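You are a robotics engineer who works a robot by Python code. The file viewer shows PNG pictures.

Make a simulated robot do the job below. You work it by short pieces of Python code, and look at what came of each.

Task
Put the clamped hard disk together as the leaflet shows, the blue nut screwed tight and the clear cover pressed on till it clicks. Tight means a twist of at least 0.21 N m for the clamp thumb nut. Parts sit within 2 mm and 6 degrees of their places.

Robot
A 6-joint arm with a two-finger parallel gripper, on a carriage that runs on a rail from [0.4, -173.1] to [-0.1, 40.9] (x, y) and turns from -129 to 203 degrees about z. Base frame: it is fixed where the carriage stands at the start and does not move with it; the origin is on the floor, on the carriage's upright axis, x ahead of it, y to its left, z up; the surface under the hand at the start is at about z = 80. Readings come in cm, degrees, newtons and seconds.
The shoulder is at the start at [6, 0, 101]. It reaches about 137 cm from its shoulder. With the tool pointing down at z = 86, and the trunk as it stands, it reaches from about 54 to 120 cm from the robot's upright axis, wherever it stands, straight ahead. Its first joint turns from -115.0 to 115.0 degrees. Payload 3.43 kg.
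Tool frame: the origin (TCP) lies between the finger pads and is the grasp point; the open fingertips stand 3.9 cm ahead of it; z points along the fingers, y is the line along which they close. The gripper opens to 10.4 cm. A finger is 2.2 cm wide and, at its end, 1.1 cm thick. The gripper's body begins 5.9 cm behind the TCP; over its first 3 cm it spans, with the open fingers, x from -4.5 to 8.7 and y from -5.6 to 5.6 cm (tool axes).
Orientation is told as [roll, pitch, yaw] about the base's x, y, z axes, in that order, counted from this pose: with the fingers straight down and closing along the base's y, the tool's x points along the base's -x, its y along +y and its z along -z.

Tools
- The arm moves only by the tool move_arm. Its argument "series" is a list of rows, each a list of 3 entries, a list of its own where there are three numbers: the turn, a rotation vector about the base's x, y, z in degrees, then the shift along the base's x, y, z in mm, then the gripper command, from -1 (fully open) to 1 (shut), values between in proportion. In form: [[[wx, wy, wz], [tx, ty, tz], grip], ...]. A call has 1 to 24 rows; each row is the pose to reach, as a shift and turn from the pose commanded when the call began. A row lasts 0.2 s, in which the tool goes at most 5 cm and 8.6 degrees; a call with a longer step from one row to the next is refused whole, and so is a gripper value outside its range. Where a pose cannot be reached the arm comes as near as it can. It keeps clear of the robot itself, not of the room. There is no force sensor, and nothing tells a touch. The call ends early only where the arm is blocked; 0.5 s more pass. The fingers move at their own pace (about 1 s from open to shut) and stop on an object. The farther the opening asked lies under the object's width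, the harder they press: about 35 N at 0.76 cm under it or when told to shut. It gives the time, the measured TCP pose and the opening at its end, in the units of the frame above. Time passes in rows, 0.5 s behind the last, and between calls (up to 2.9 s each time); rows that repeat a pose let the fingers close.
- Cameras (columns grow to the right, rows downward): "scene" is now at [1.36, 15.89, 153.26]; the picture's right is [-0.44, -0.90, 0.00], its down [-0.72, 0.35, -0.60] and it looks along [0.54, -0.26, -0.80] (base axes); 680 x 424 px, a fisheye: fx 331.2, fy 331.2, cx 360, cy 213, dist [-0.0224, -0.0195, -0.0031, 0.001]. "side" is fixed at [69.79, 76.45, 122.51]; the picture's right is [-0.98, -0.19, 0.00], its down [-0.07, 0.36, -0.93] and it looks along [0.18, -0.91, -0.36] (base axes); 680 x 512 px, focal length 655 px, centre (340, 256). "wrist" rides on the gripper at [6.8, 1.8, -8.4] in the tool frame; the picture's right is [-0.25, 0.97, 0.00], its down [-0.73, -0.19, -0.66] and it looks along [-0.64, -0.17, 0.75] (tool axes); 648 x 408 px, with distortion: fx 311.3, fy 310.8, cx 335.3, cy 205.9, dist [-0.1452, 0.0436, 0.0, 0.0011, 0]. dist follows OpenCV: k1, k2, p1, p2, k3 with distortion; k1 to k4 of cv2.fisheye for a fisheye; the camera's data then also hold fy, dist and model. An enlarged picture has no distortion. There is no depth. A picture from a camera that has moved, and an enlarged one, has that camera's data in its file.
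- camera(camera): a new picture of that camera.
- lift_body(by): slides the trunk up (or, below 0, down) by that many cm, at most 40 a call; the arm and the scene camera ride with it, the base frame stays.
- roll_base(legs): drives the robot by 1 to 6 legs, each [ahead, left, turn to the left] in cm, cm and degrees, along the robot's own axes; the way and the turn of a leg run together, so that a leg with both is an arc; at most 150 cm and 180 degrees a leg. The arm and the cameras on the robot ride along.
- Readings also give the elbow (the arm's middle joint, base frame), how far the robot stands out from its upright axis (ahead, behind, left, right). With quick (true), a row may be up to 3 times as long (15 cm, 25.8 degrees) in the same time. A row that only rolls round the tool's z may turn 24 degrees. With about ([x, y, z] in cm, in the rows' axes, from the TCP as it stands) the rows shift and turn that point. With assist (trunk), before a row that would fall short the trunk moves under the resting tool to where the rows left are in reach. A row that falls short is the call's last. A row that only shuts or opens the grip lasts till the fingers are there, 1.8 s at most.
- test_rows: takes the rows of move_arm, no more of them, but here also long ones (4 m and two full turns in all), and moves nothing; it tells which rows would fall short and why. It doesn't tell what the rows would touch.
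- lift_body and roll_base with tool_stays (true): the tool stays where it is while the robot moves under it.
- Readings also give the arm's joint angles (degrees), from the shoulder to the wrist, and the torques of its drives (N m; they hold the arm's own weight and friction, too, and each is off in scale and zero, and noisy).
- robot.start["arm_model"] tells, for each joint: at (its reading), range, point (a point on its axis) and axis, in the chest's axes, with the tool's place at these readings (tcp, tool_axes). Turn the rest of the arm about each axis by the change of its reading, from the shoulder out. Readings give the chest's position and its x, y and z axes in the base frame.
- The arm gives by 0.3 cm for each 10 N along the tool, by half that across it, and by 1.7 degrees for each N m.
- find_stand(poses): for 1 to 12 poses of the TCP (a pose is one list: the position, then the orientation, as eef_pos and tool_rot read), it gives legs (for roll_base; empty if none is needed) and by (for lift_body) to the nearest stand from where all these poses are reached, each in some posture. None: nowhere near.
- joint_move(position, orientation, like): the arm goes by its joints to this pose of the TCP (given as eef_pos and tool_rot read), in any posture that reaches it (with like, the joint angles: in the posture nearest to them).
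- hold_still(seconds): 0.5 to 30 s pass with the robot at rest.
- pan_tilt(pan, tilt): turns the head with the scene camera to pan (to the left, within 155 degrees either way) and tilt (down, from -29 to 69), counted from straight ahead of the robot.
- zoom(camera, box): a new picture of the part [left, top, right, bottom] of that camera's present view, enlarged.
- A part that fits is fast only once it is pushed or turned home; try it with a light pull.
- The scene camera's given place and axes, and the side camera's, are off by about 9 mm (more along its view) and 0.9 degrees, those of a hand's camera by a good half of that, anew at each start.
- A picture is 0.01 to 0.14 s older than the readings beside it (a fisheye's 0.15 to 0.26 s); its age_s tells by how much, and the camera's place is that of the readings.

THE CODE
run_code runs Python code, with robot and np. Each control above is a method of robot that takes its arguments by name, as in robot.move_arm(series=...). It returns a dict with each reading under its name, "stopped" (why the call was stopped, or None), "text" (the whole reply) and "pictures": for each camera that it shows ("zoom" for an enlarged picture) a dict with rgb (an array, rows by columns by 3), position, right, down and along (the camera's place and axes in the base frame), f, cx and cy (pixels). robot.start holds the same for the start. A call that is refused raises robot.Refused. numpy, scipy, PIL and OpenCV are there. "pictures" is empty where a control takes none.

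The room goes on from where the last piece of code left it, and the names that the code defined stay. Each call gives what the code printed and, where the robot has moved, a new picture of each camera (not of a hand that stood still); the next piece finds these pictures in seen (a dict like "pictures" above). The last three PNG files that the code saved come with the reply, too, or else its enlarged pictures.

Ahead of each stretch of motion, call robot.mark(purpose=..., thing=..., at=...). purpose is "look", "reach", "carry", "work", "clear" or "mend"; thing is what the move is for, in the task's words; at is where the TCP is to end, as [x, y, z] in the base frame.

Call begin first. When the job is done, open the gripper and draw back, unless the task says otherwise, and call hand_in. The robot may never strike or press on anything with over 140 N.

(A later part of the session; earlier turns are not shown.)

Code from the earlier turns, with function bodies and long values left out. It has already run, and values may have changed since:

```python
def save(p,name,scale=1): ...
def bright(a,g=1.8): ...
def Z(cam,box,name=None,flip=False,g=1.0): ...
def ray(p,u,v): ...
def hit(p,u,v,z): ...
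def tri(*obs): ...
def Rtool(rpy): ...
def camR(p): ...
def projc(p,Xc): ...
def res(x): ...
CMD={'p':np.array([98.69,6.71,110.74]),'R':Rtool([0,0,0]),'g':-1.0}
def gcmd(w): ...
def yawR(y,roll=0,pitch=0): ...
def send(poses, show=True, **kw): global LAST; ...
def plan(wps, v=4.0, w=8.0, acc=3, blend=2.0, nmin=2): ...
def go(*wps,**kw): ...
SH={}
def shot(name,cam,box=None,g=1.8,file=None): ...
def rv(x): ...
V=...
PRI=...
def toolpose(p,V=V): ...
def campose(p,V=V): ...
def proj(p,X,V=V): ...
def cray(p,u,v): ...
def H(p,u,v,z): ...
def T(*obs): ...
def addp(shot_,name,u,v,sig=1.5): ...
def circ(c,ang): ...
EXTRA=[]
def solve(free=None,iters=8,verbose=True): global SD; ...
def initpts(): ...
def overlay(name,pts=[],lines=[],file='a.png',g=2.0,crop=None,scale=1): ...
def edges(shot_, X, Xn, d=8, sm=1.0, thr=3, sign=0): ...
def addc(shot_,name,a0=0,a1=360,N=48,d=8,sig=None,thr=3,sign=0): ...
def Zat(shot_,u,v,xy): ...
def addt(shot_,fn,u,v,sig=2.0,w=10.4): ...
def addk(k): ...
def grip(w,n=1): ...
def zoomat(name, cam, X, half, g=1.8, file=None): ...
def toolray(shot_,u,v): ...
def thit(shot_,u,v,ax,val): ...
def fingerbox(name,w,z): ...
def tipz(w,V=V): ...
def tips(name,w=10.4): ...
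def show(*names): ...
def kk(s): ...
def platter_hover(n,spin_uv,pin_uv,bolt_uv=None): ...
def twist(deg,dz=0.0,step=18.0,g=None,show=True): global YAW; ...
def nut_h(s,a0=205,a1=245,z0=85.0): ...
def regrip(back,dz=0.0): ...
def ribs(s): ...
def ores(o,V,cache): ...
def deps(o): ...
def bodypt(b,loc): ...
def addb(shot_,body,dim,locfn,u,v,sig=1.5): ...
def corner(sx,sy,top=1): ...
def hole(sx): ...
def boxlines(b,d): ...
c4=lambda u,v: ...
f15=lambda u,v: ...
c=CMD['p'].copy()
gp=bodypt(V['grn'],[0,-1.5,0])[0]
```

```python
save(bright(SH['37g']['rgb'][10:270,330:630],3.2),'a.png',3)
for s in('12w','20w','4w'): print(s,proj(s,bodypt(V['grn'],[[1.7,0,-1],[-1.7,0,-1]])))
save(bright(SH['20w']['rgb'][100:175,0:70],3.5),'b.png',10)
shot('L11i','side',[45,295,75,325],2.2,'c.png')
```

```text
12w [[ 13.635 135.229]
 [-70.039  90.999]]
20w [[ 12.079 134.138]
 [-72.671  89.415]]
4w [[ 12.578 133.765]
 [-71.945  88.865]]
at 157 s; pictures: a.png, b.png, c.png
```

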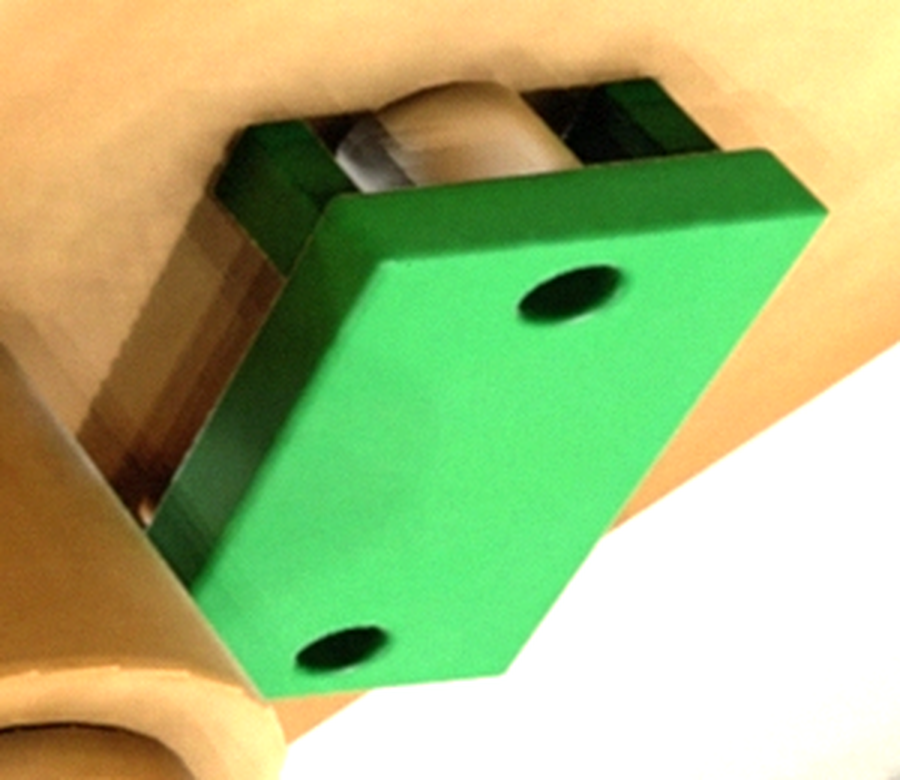

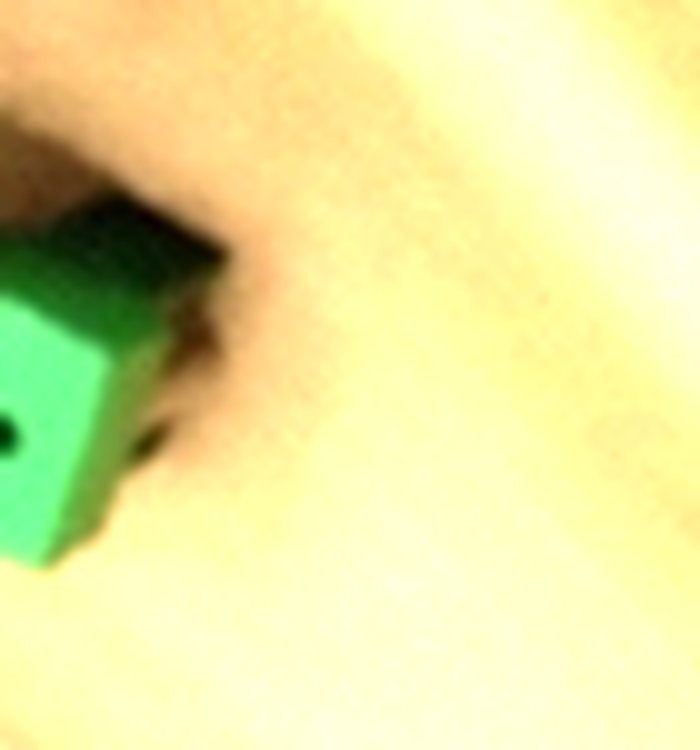

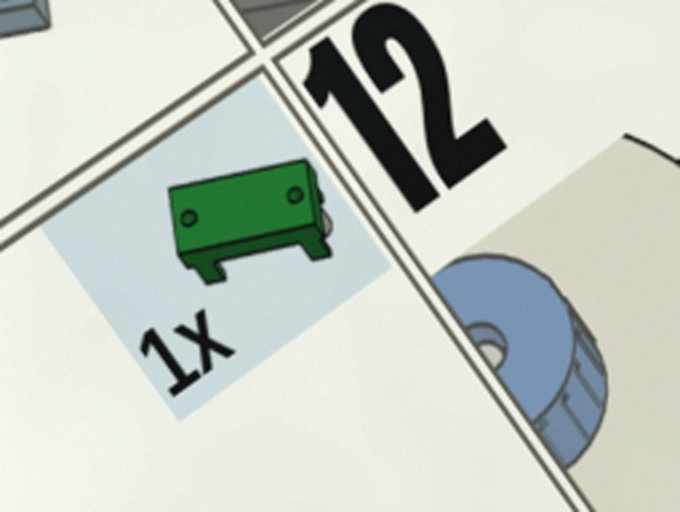

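```python
robot.mark(purpose='reach',thing='green magnet plate',at=[104.24,14.73,84.27])
ps=plan([([104.237,14.745,84.29],None,gcmd(4.85))],v=1.0)
ps+=[(np.array([104.237,14.745,84.26]),ps[-1][1],gcmd(3.65))]*3
r=send(ps)
shot('55a','wrist',[250,50,430,200],1.8,'c.png')
if 4.1<r['gripper_width']<4.6:
    pc=(V['pin1']+V['pin2'])/2
    robot.mark(purpose='carry',thing='green magnet plate',at=[pc[0]+1.5,pc[1],86.05])
    r=go(([104.3,14.77,89.3],None,None),([pc[0]+1.47,pc[1],89.3],yawR(0.1),None),([pc[0]+1.47,pc[1],87.85],None,None),v=2.8,blend=0.9)
    shot('56w','wrist');shot('56a','wrist',[250,50,430,200],2.2,'a.png');shot('56sd','side',[275,325,345,385],2.2,'b.png');shot('56sc','scene',[240,145,270,180])
```

```text
t 158.7 cmd [104.237  14.745  84.26 ] meas [104.19, 14.84, 84.19] [0.0, 0.1, 27.2] w 4.42 tq [-3.79, -72.21, -4.13, -15.92, 0.01, -0.76, 0.19]
t 161.3 cmd [87.357 12.471 87.85 ] meas [87.36, 12.41, 87.8] [0.3, 0.2, 0.1] w 4.42 tq [-3.29, -62.89, -4.0, -12.77, 0.03, -0.67, 0.16]
at 161 s; pictures: scene, wrist, side, c.png, a.png, b.png
```

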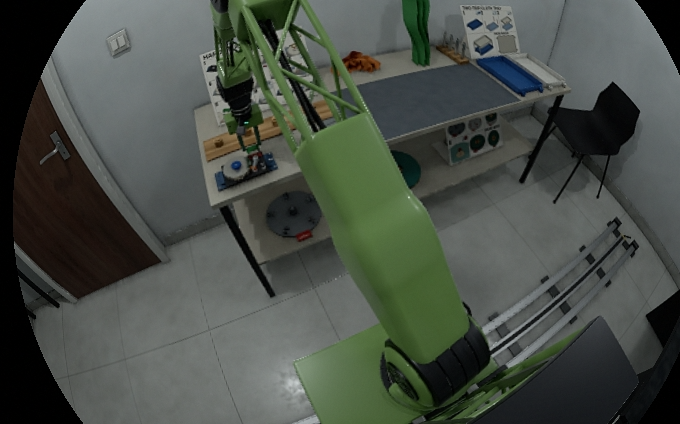

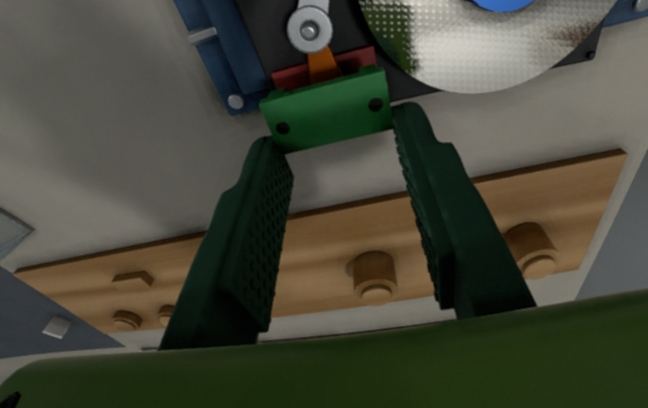

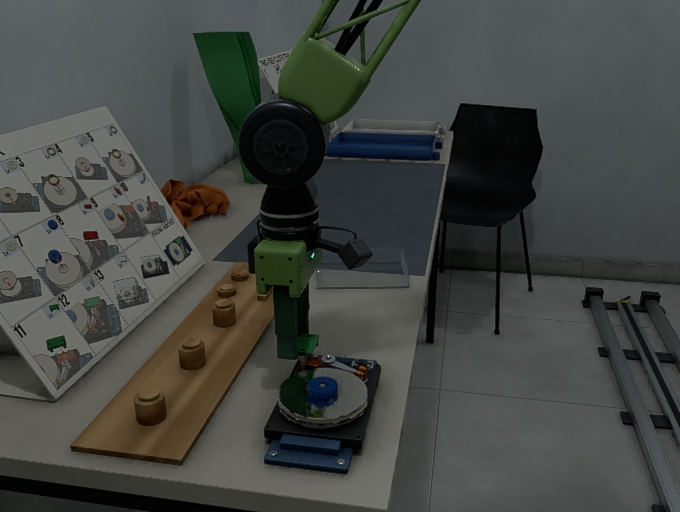

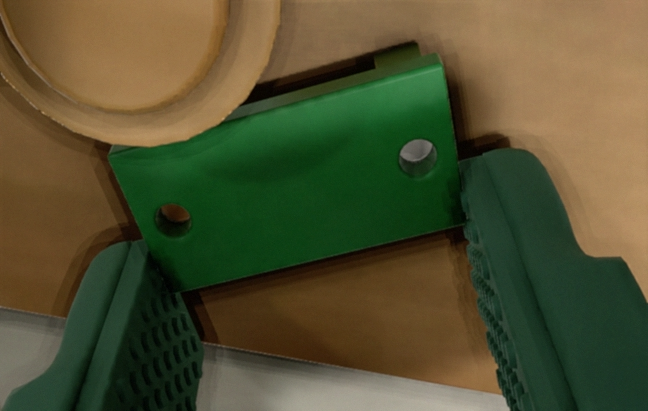

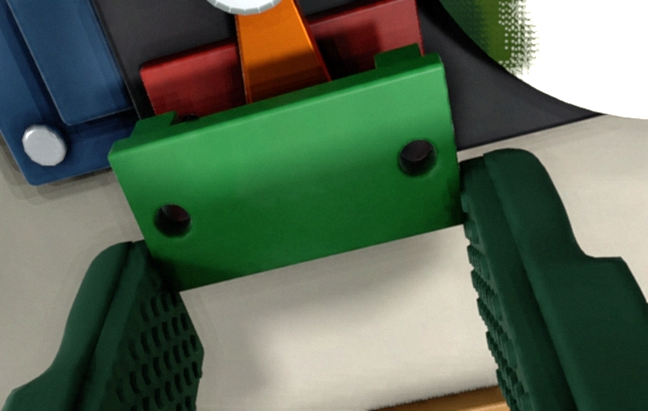

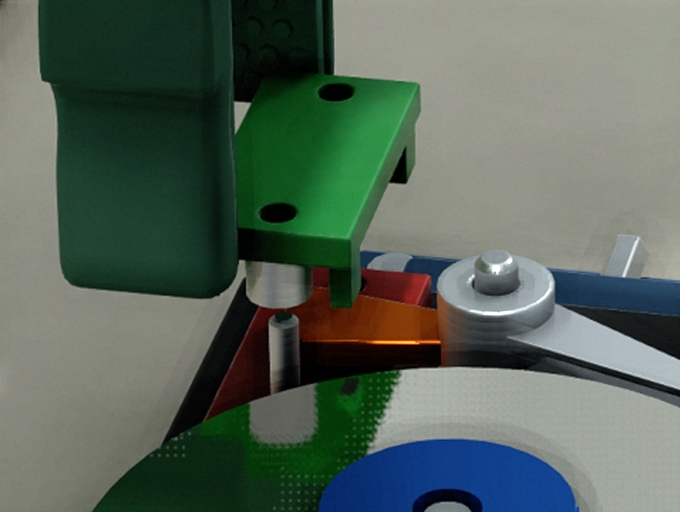

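```python
shot('56b','wrist',[220,0,400,120],1.6,'c.png')
addp('56a','hA56',173,220.5,1.5);addp('56a','hB56',417,158,1.5);addp('56sd','hA56',336,92,1.5);addp('56sd','hB56',279,213,1.5);addp('56sd','pin1',284,318,1.5)
addp('56a','boltMP',43,146,1.5);addp('56w','pivot',310,31,0.7);addp('56w','peg2',377,294,1);addp('56w','peg1',539,265,1)
addb('56a','red2','redD',corner(-1,1),141,68,2)
initpts()
EXTRA.append((lambda V:(np.linalg.norm(V['hA56']-V['hB56'])-np.linalg.norm(V['pin1']-V['pin2']))/0.01,['hA56','hB56','pin1','pin2']))
solve(verbose=False);show(kk('56a'),'hA56','hB56','pin2','pin1')
print(V['hA56']-V['pin2'],V['hB56']-V['pin1'],proj('56b',V['pivot']))
print('sleeve centre',Zat('56sd',278.5,296,V['hB56']),'corner',T(('56a',444,66),('56sd',352,239)),T(('56a',108,156),('56sd',420,83)))
L=[np.array([V[n],V[n]+[0,0,2]]) for n in('pin1','pin2')]
overlay('56a',[V['hA56'],V['hB56'],V['pin1'],V['pin2']],L,file='a.png',g=2.5);overlay('56sd',[V['hA56'],V['hB56'],V['pin1'],V['pin2']],L,file='b.png')
```

```text
k85 [ 0.166 -0.206 -0.05   0.05  -0.027  0.013] [0.134 0.129 0.137 0.022 0.025 0.038]
hA56 [85.964 10.736 85.559] [0.023 0.03  0.036]
hB56 [85.928 14.13  85.566] [0.022 0.028 0.034]
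pin2 [85.886 10.777 83.982] [0.015 0.016 0.023]
pin1 [85.882 14.17  83.991] [0.014 0.015 0.024]
[ 0.078 -0.04   1.577] [ 0.046 -0.04   1.575] [[326.34 123.74]]
sleeve centre [85.952 14.136 84.296] corner (array([84.837, 14.639, 85.59 ]), [0.04233394640078249, 0.04233394640080614]) (array([84.889, 10.246, 85.548]), [0.008097379945577927, 0.00809737994558158])
at 161 s; pictures: c.png, a.png, b.png
```

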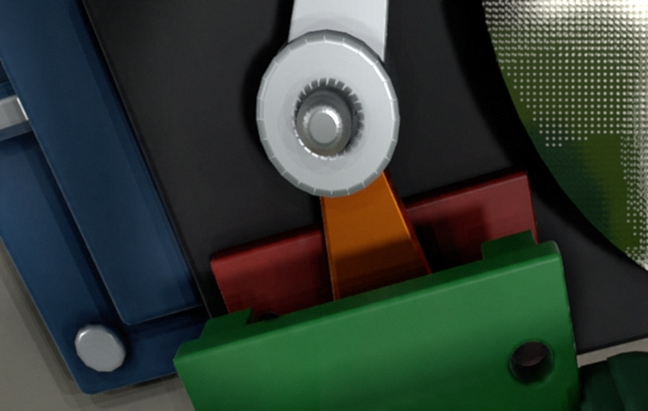

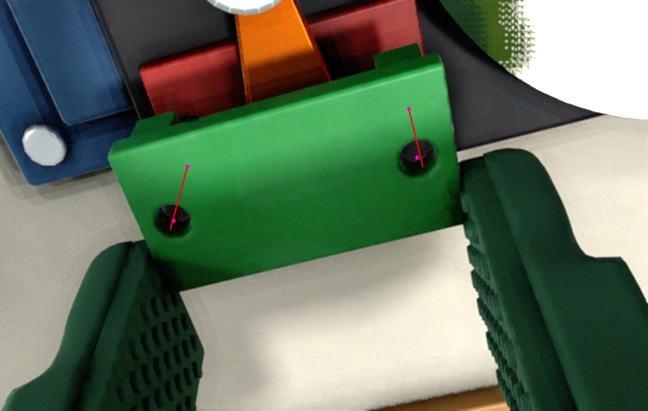

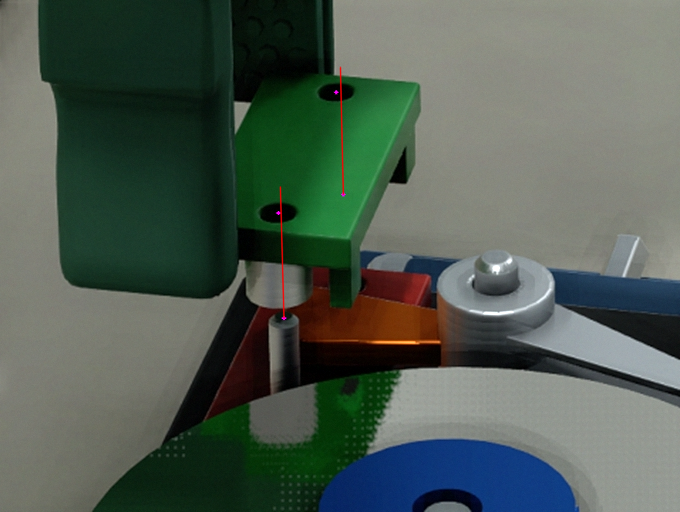

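```python
addp('56b','pivot',322,125,1.5);addp('56b','boltMP',98,349,1.5);addp('56b','hB56',531,362,1.5)
solve(verbose=False);oa=V['hA56']-V['pin2'];ob=V['hB56']-V['pin1'];print(oa,ob)
dy=np.degrees((ob[0]-oa[0])/3.4);m=(oa+ob)/2
c=CMD['p'].copy()-[m[0]+0.01,m[1],0]+[0,np.radians(dy)*1.5,0];print(dy,c)
r=go(([c[0],c[1],87.7],yawR(0.1+dy),None),([c[0],c[1],87.15],None,None),v=0.3,blend=0.08)
shot('57a','wrist',[250,50,430,200],2.2,'a.png');shot('57sd','side',[275,325,345,385],2.2,'b.png')
```

```text
[ 0.068 -0.007  1.593] [ 0.041 -0.007  1.595]
-0.45073726841979056 [87.292 12.466 87.85 ]
t 162.7 cmd [87.292 12.466 87.15 ] meas [87.21, 12.56, 87.14] [0.4, 0.1, -0.2] w 4.42 tq [-4.43, -61.38, -4.65, -12.76, 0.11, -0.76, 0.24]
at 163 s; pictures: scene, wrist, side, a.png, b.png
```

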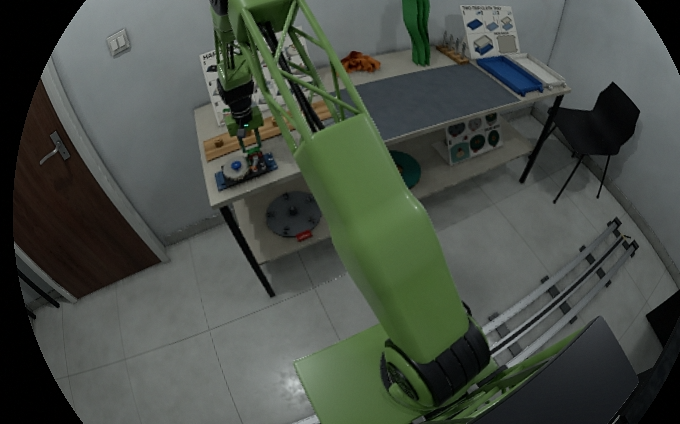

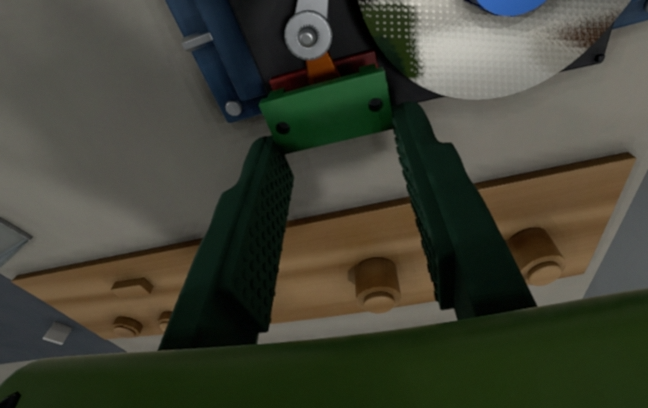

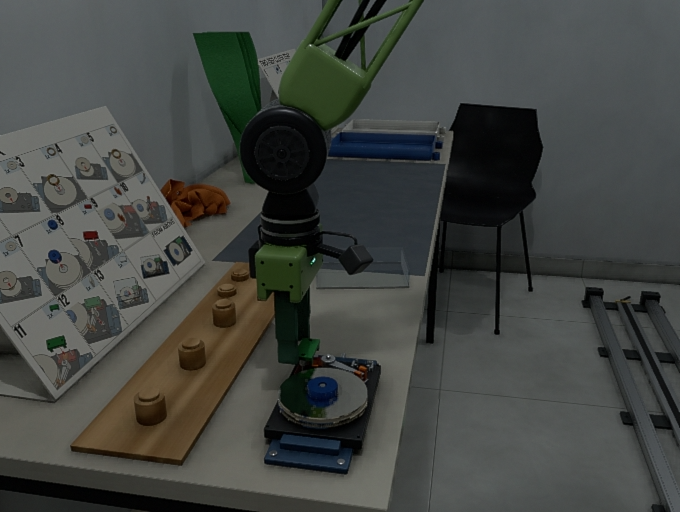

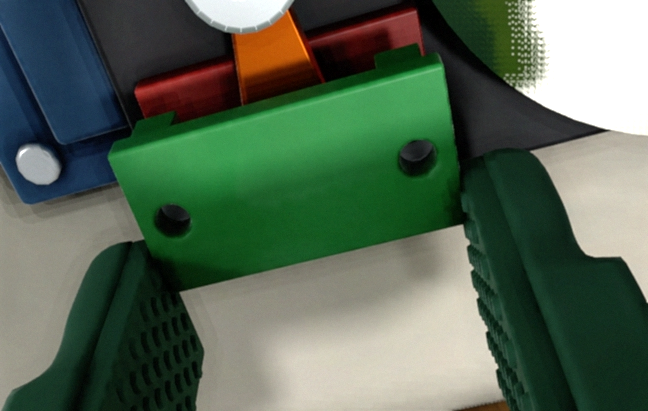

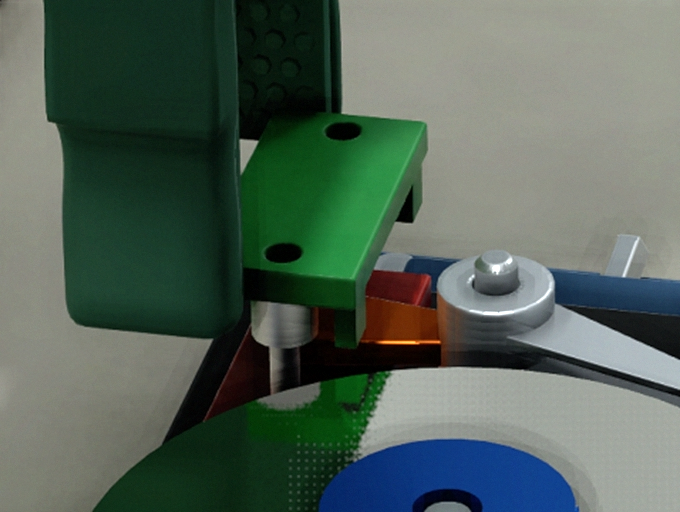

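```python
c=CMD['p'].copy()
r=go(([c[0],c[1],85.98],None,None),v=0.45)
shot('58a','wrist',[250,50,430,200],2.2,'a.png');shot('58sd','side',[275,325,345,385],2.2,'b.png');p=shot('58sc','scene',[240,145,270,180]);save(bright(p['rgb'][200:440,240:480],2),'c.png',3)
print(Zat('58sd',343,200,V['pin2']))
```

```text
t 163.9 cmd [87.292 12.466 85.98 ] meas [87.37, 12.53, 85.99] [0.4, 0.1, -0.2] w 4.42 tq [-3.66, -61.77, -3.93, -12.86, 0.21, -0.82, 0.19]
[85.886 10.775 83.886]
at 164 s; pictures: scene, wrist, side, a.png, b.png, c.png
```

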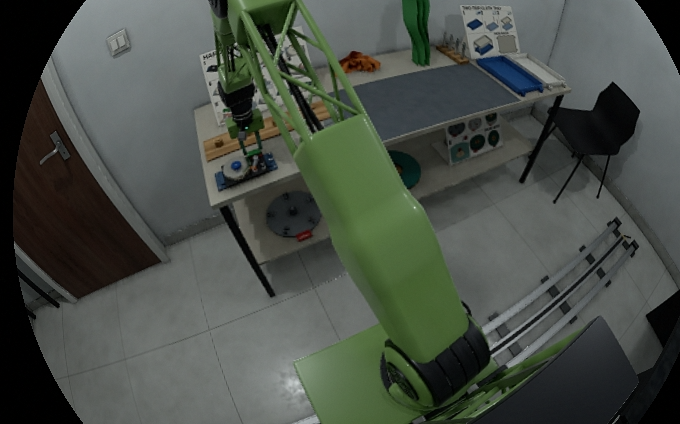

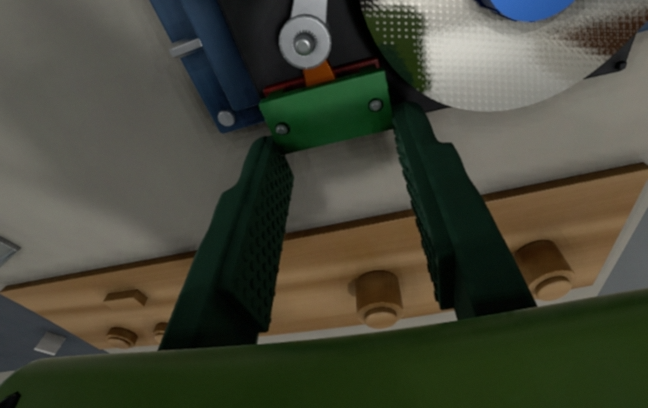

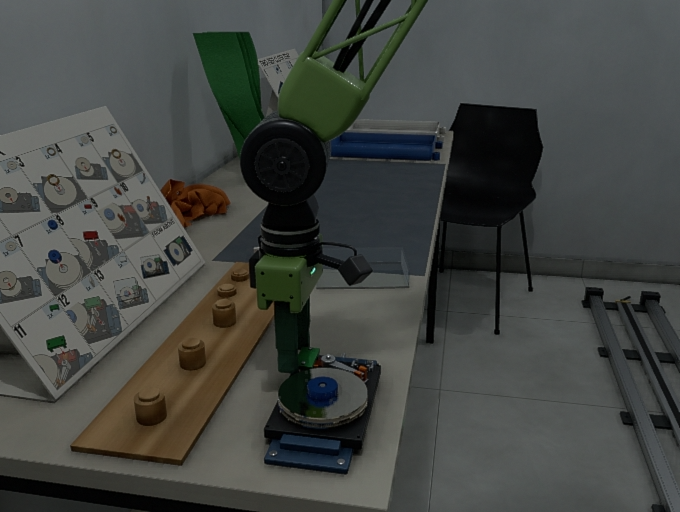

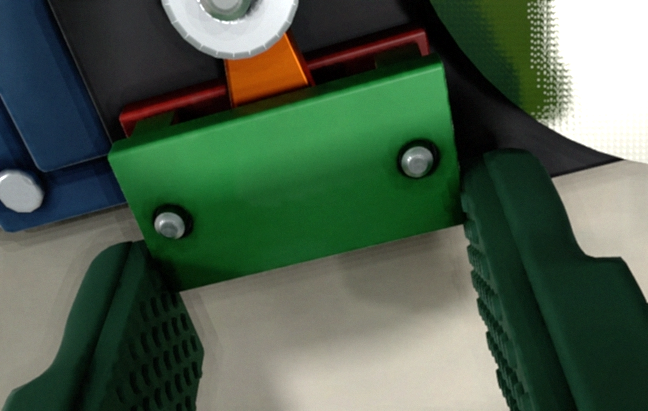

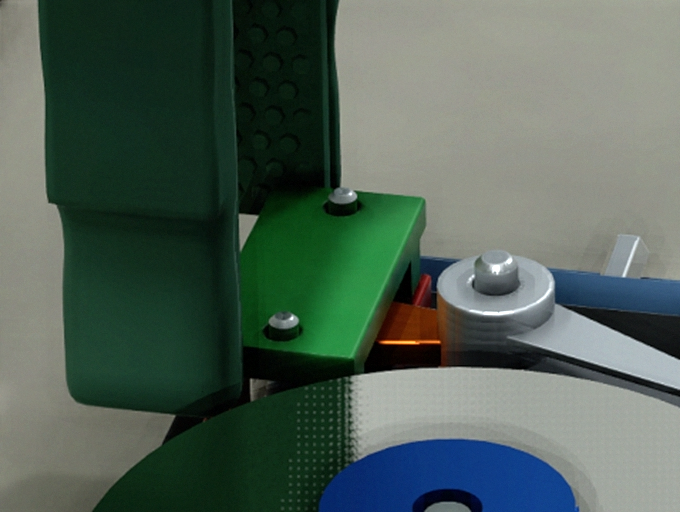

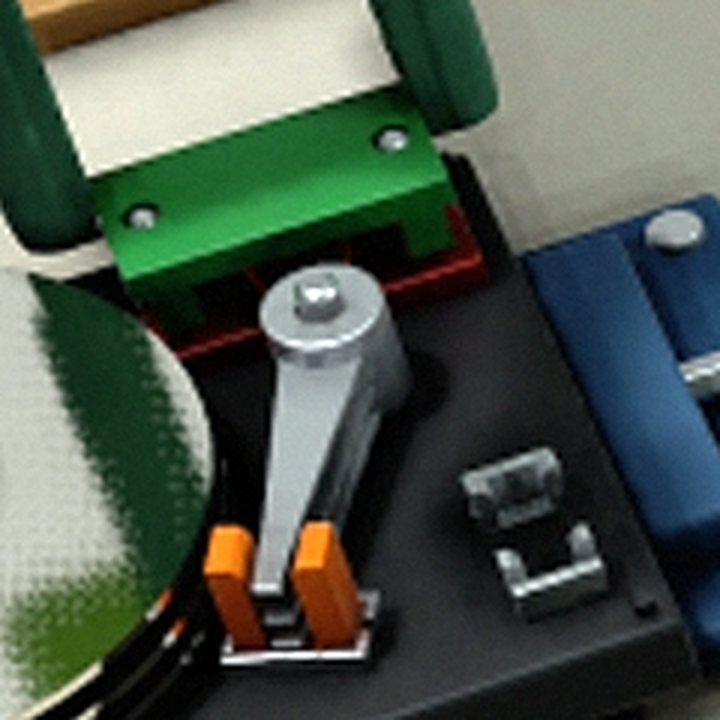

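```python
D={'42c':dict(lfAm=(252,121),lfAp=(249,196),lfBm=(376,90),lfBp=(368,169),wAm=(215,120),wAp=(215,198),wBm=(402,72),wBp=(393,156)),
'49r':dict(lfAm=(310,101),lfAp=(295,147),lfBm=(437,117),lfBp=(424,159),wAm=(275,114),wAp=(260,160),wBm=(473,132),wBp=(459,178)),
'9b':dict(lfAm=f15(175,339),lfAp=f15(339,365),lfBm=f15(86,79),lfBp=f15(272,117)),
'26d':dict(lfAm=(223,333),lfAp=(304,313),lfBm=(127,209),lfBp=(213,184))}
for s_,d in D.items():
    for n,uv in d.items(): addp(s_,n,*uv,2 if n[0]=='l' else 3)
initpts();solve(verbose=False);show('lfAm','lfAp','lfBm','lfBp','wAm','wAp','wBm','wBp','fil','filD')
overlay('9b',[V[n] for n in D['42c']],file='a.png',crop=(0,0,330,310),scale=3);overlay('42c',[V[n] for n in D['42c']],file='b.png',crop=(170,20,450,230),scale=3.5,g=1.6);overlay('49r',[V[n] for n in D['42c']],file='c.png',crop=(230,70,560,250),scale=3)
```

```text
lfAm [80.301 10.523 82.81 ] [0.019 0.026 0.031]
lfAp [80.298 11.592 82.81 ] [0.019 0.025 0.032]
lfBm [78.801 10.513 82.789] [0.018 0.026 0.032]
lfBp [78.799 11.605 82.825] [0.018 0.026 0.032]
wAm [80.701 10.503 82.573] [0.03  0.041 0.043]
wAp [80.689 11.606 82.613] [0.03  0.043 0.043]
wBm [78.399 10.479 82.575] [0.03  0.04  0.042]
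wBp [78.391 11.591 82.629] [0.03  0.042 0.042]
fil [103.749 -25.135  81.985  29.63 ] [0.04  0.048 0.041 0.684]
filD [1.995 0.604 1.886] [0.019 0.022 0.026]
at 164 s; pictures: a.png, b.png, c.png
```

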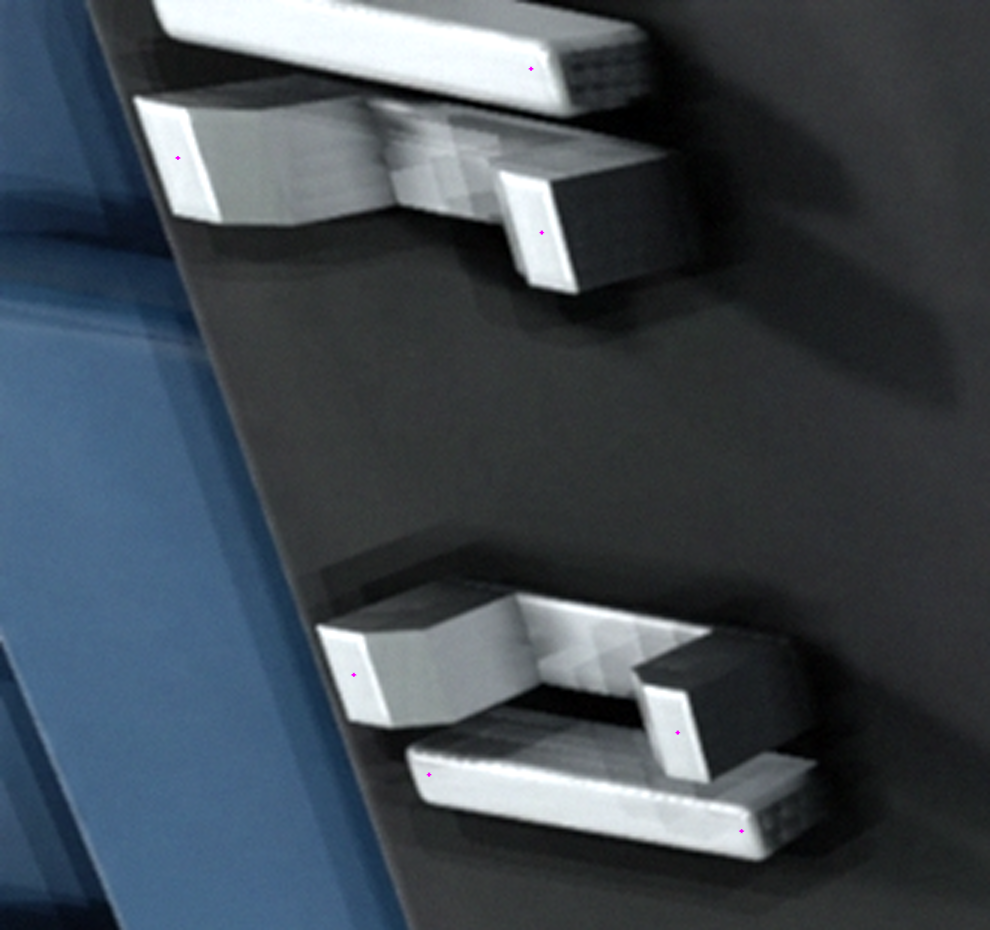

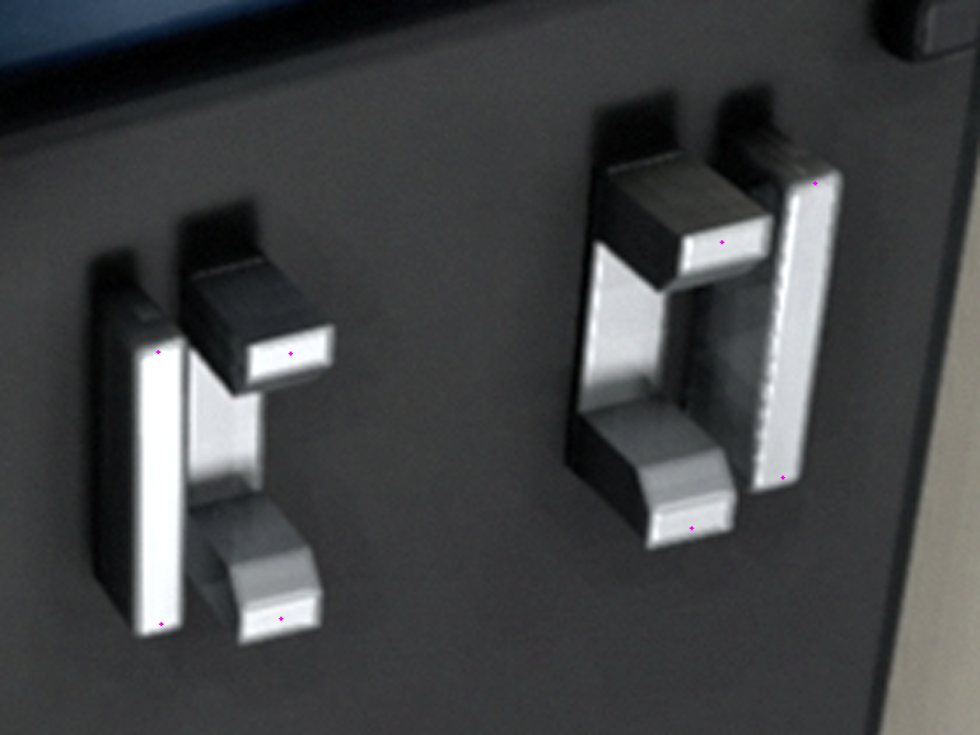

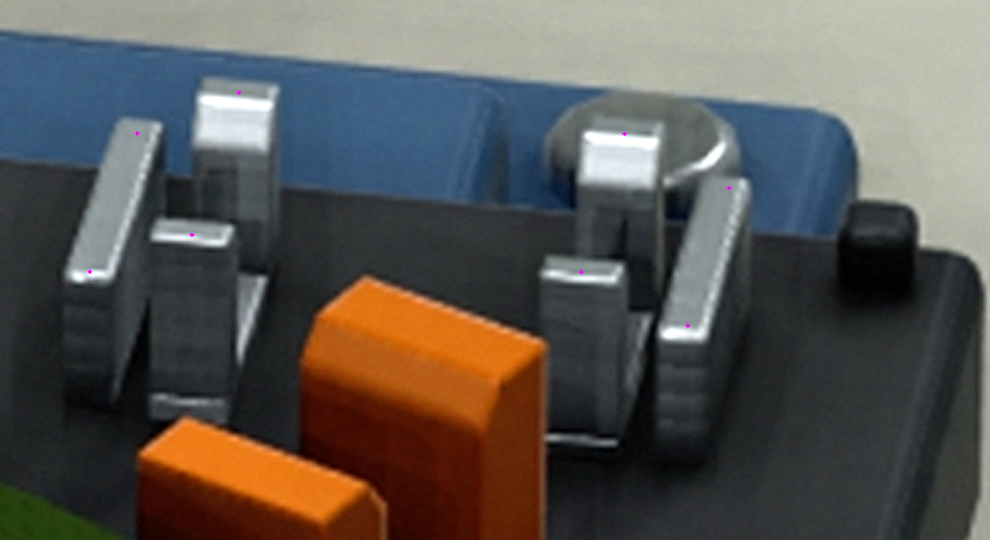

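```python
robot.mark(purpose='clear',thing='green magnet plate',at=[87.3,12.47,89.0])
c=CMD['p'].copy()
send([(c+[0.02,0,0.06],CMD['R'],gcmd(4.85))]*2,show=False)
gp=V['fil'][:3].copy()
robot.mark(purpose='reach',thing='white filter',at=[gp[0],gp[1],83.25])
r=go(([c[0]+0.1,c[1],89.5],None,None),([gp[0]-0.05,gp[1],89.0],yawR(29.6),gcmd(1.7)),([gp[0]-0.05,gp[1],85.1],None,None),v=4.2,w=8.3,blend=1.6)
shot('59w','wrist');shot('59a','wrist',[280,80,400,190],1.8,'a.png');shot('59sd','side',[230,220,300,275],2.2,'b.png');shot('59r','side',[290,340,390,400],2.2,'c.png')
```

```text
t 167.9 cmd [103.699 -25.135  85.1  ] meas [103.54, -25.15, 85.21] [0.1, -0.1, 29.3] w 1.63 tq [-3.47, -74.26, -4.29, -15.47, 0.03, -0.79, 0.27]
at 168 s; pictures: scene, wrist, side, a.png, b.png, c.png
```

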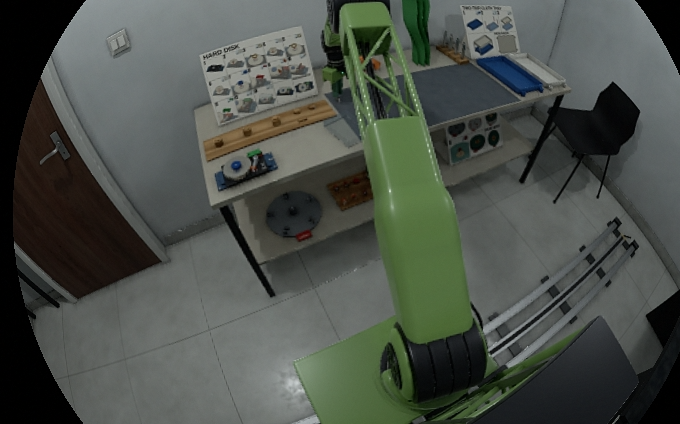

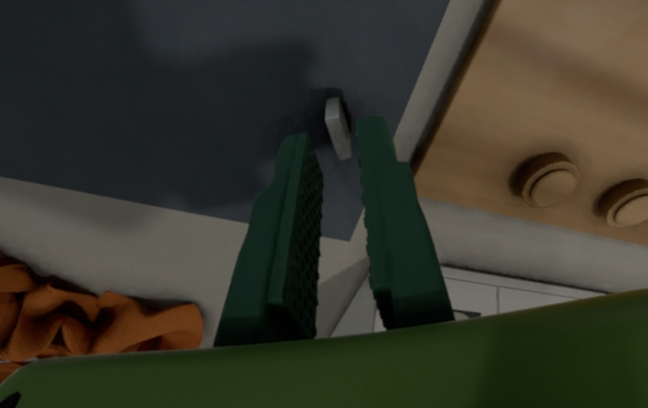

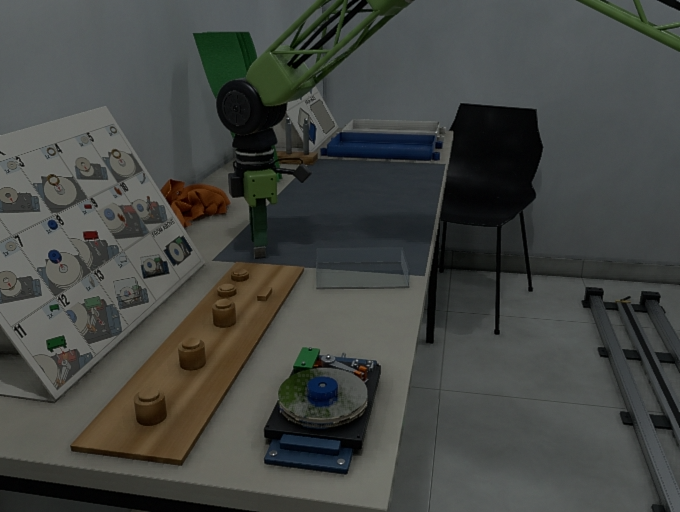

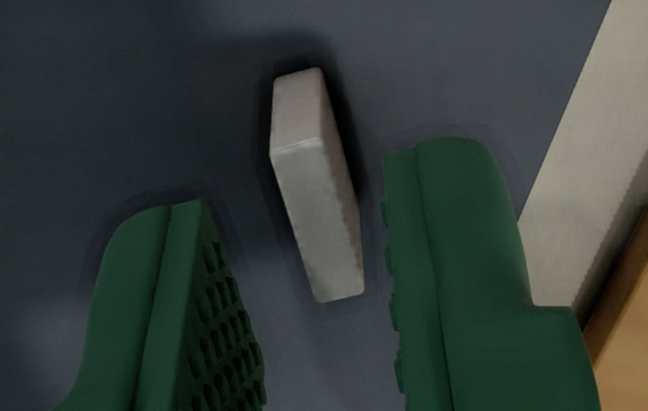

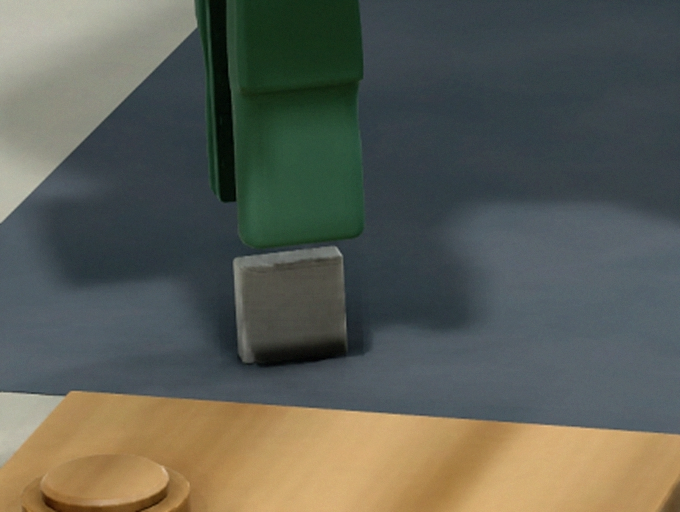

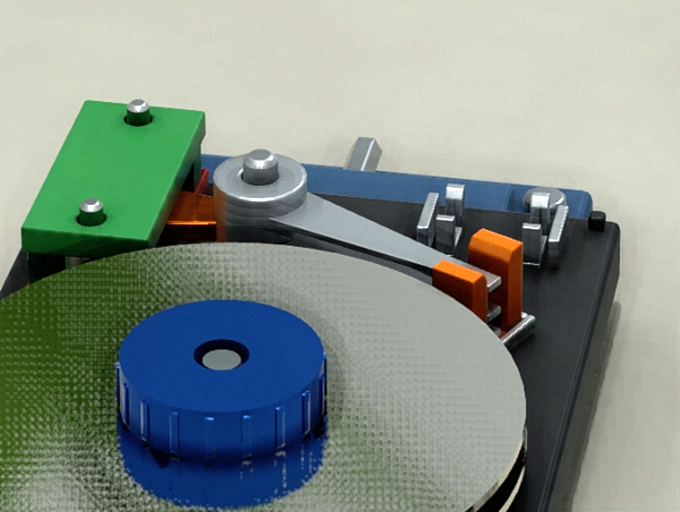

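```python
print('green top',Zat('59r',138,120,V['pin2']),Zat('59r',91,219,V['pin1']))
for fn,uv in((corner(-1,-1,0),(273,78)),(corner(-1,1,0),(320,66)),(corner(-1,-1),(269,154)),(corner(-1,1),(323,141)),(corner(1,-1),(317,304)),(corner(1,1),(365,292))): addb('59a','fil','filD',fn,*uv,1.5)
addp('59w','spA',553,188,1)
solve(verbose=False);show('fil','filD',kk('59a'))
gp=V['fil'][:3]-V[kk('59a')][3:];yw=V['fil'][3]-V[kk('59a')][2];print(gp,yw)
zt=gp[2]-0.85+tipz(0.6)
ps=plan([([gp[0],gp[1],zt+0.02],yawR(yw),gcmd(1.15))],v=1.0)
ps+=[(np.array([gp[0],gp[1],zt]),ps[-1][1],gcmd(0.0))]*3
r=send(ps)
shot('60a','wrist',[280,90,400,200],2,'c.png')
if 0.35<r['gripper_width']<0.8:
    robot.mark(purpose='carry',thing='white filter',at=[79.55,11.06,85.25])
    r=go(([gp[0],gp[1],88.8],None,None),([79.52,11.06,88.8],yawR(0),None),([79.52,11.06,86.35],None,None),v=4.2,blend=1.6)
    shot('61w','wrist');shot('61a','wrist',[280,70,400,190],2.0,'a.png');shot('61sd','side',[330,335,390,390],2.2,'b.png');shot('61sc','scene',[240,145,270,180])
```

```text
green top [85.897 10.777 83.673] [85.889 14.17  83.684]
fil [103.738 -25.129  81.979  29.811] [0.035 0.037 0.038 0.387]
filD [1.968 0.586 1.912] [0.014 0.012 0.023]
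k89 [ 0.092 -0.078 -0.18   0.033 -0.01   0.052] [0.141 0.144 0.206 0.037 0.038 0.05 ]
[103.705 -25.119  81.928] 29.990297394918386
t 170.1 cmd [103.705 -25.119  83.197] meas [103.67, -25.13, 83.17] [0.1, -0.2, 29.8] w 0.58 tq [-4.01, -72.47, -4.04, -16.0, 0.08, -0.85, 0.16]
t 173.7 cmd [79.52 11.06 86.35] meas [79.51, 10.99, 86.34] [-0.1, 0.1, -0.2] w 0.58 tq [-4.03, -57.5, -4.35, -10.98, -0.04, -0.68, 0.05]
at 174 s; pictures: scene, wrist, side, c.png, a.png, b.png
```

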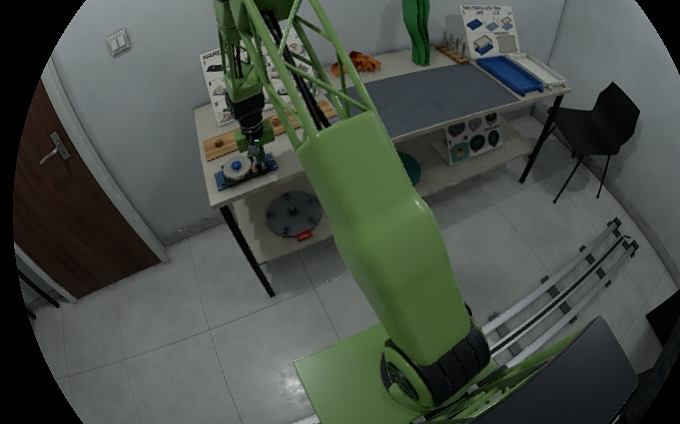

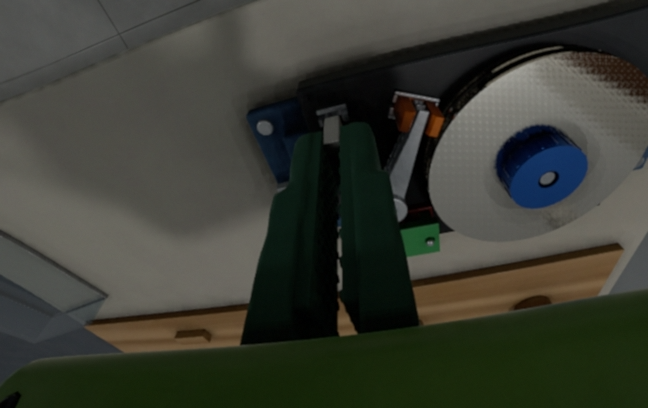

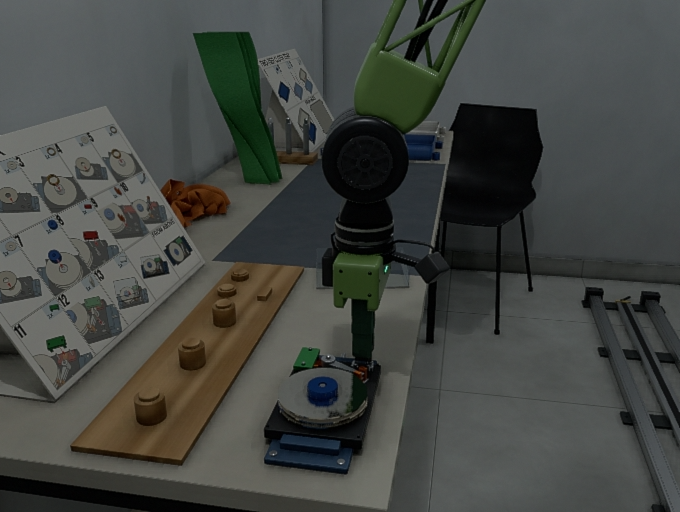

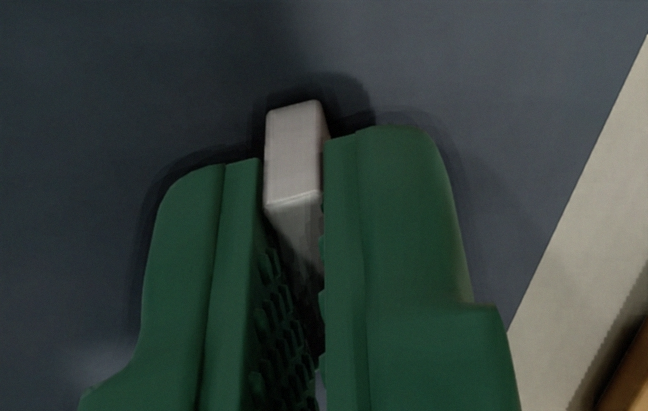

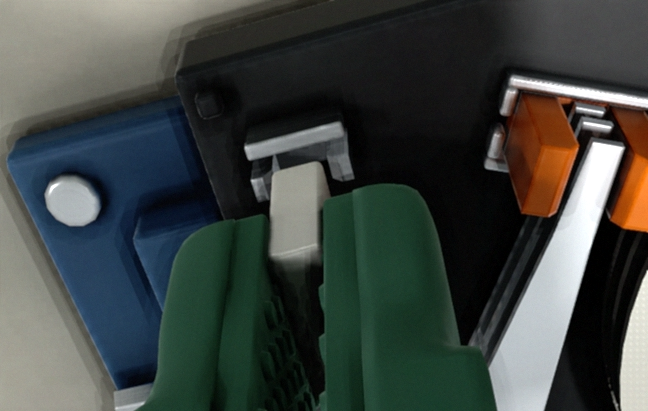

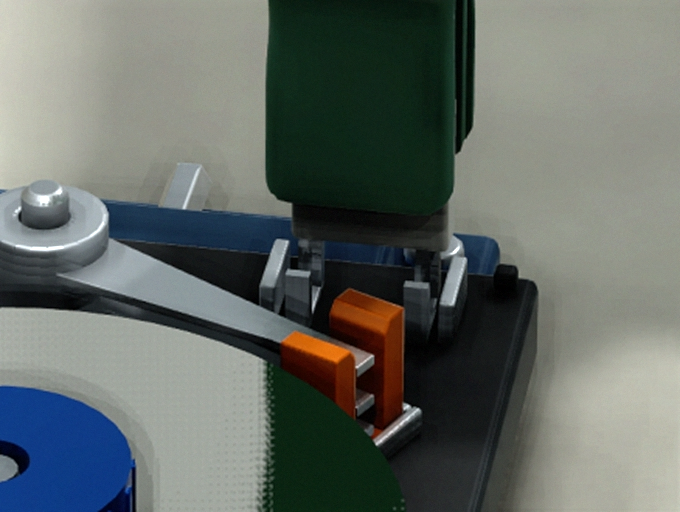

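```python
shot('61b','wrist',[380,80,600,260],1.6,'c.png')
V['fil61']=np.array([79.55,11.06,85.1,0.]);PRI['fil61']=(V['fil61'].copy(),np.array([1,1,.15,.5]))
for fn,uv in((corner(-1,-1,0),(272,171)),(corner(-1,1,0),(321,160)),(corner(-1,-1),(267,261)),(corner(-1,1),(322,248))): addb('61a','fil61','filD',fn,*uv,1.5)
addb('61sd','fil61','filD',corner(1,1,0),292,238,2);addb('61sd','fil61','filD',corner(-1,1,0),445,252,2)
addp('61a','boltMM',70,201,1.5);addp('61a','wBm',251,151,2.5);addp('61a','wBp',339,130,2.5);addp('61a','lfBp',347,176,2.5);addp('61w','spin',548,179,0.8);addp('61w','pin1',430,243,0.8)
addb('61a','sock','sockD',corner(-1,1),508,77,2.5)
solve(verbose=False);show(kk('61a'),'fil61','filD')
hc=np.mean([V[n] for n in('lfAm','lfAp','lfBm','lfBp')],0);wc=np.mean([V[n] for n in('wAm','wAp','wBm','wBp')],0);print(hc,wc,V['fil61'][:3]-hc)
overlay('61a',[V[n] for n in('wBm','wBp','lfBm','lfBp')],boxlines(V['fil61'],V['filD']),file='a.png',crop=(200,90,420,300),scale=3);overlay('61sd',[],boxlines(V['fil61'],V['filD']),file='b.png')
```

```text
k91 [-0.051 -0.107  0.007 -0.058  0.022 -0.003] [0.132 0.138 0.156 0.024 0.022 0.033]
fil61 [79.44  11.076 85.136  0.002] [0.02  0.026 0.035 0.464]
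filD [1.962 0.582 1.94 ] [0.013 0.01  0.019]
[79.555 11.057 82.812] [79.547 11.052 82.6  ] [-0.115  0.018  2.324]
at 174 s; pictures: c.png, a.png, b.png
```

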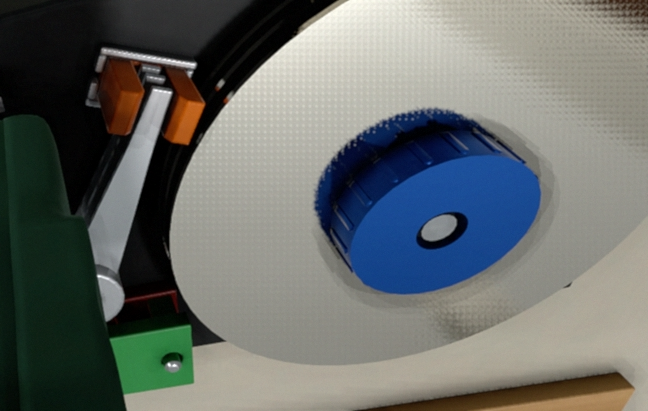

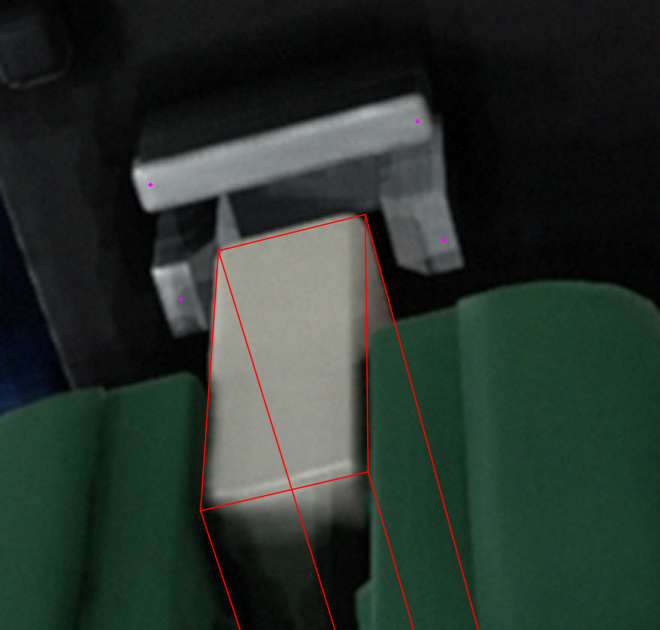

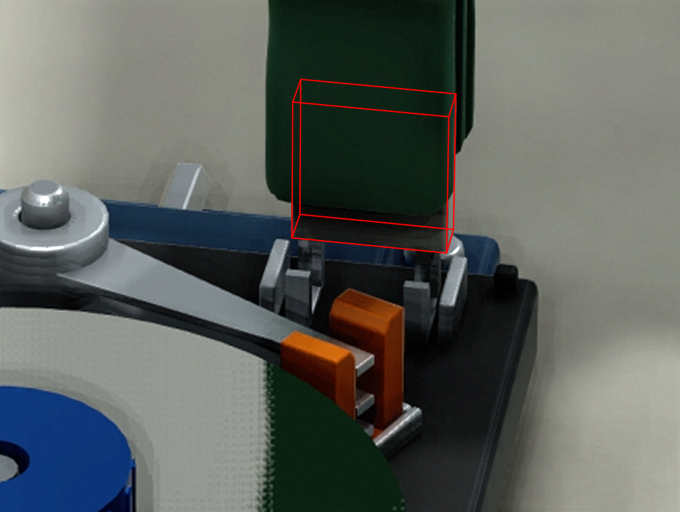

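```python
r=go(([79.625,11.04,86.15],None,None),([79.625,11.04,85.05],None,None),v=0.35,blend=0.08)
shot('62a','wrist',[300,95,370,160],2.5,'a.png');shot('62sd','side',[330,335,390,390],2.5,'b.png');p=shot('62sc','scene',[240,145,270,180]);save(bright(p['rgb'][260:460,320:520],2),'c.png',3.5)
```

```text
t 175.1 cmd [79.625 11.04  85.05 ] meas [79.59, 11.05, 85.33] [-0.1, 0.0, -0.2] w 0.58 tq [-3.5, -53.68, -4.45, -8.74, 0.1, -0.86, 0.29]
at 175 s; pictures: scene, wrist, side, a.png, b.png, c.png
```

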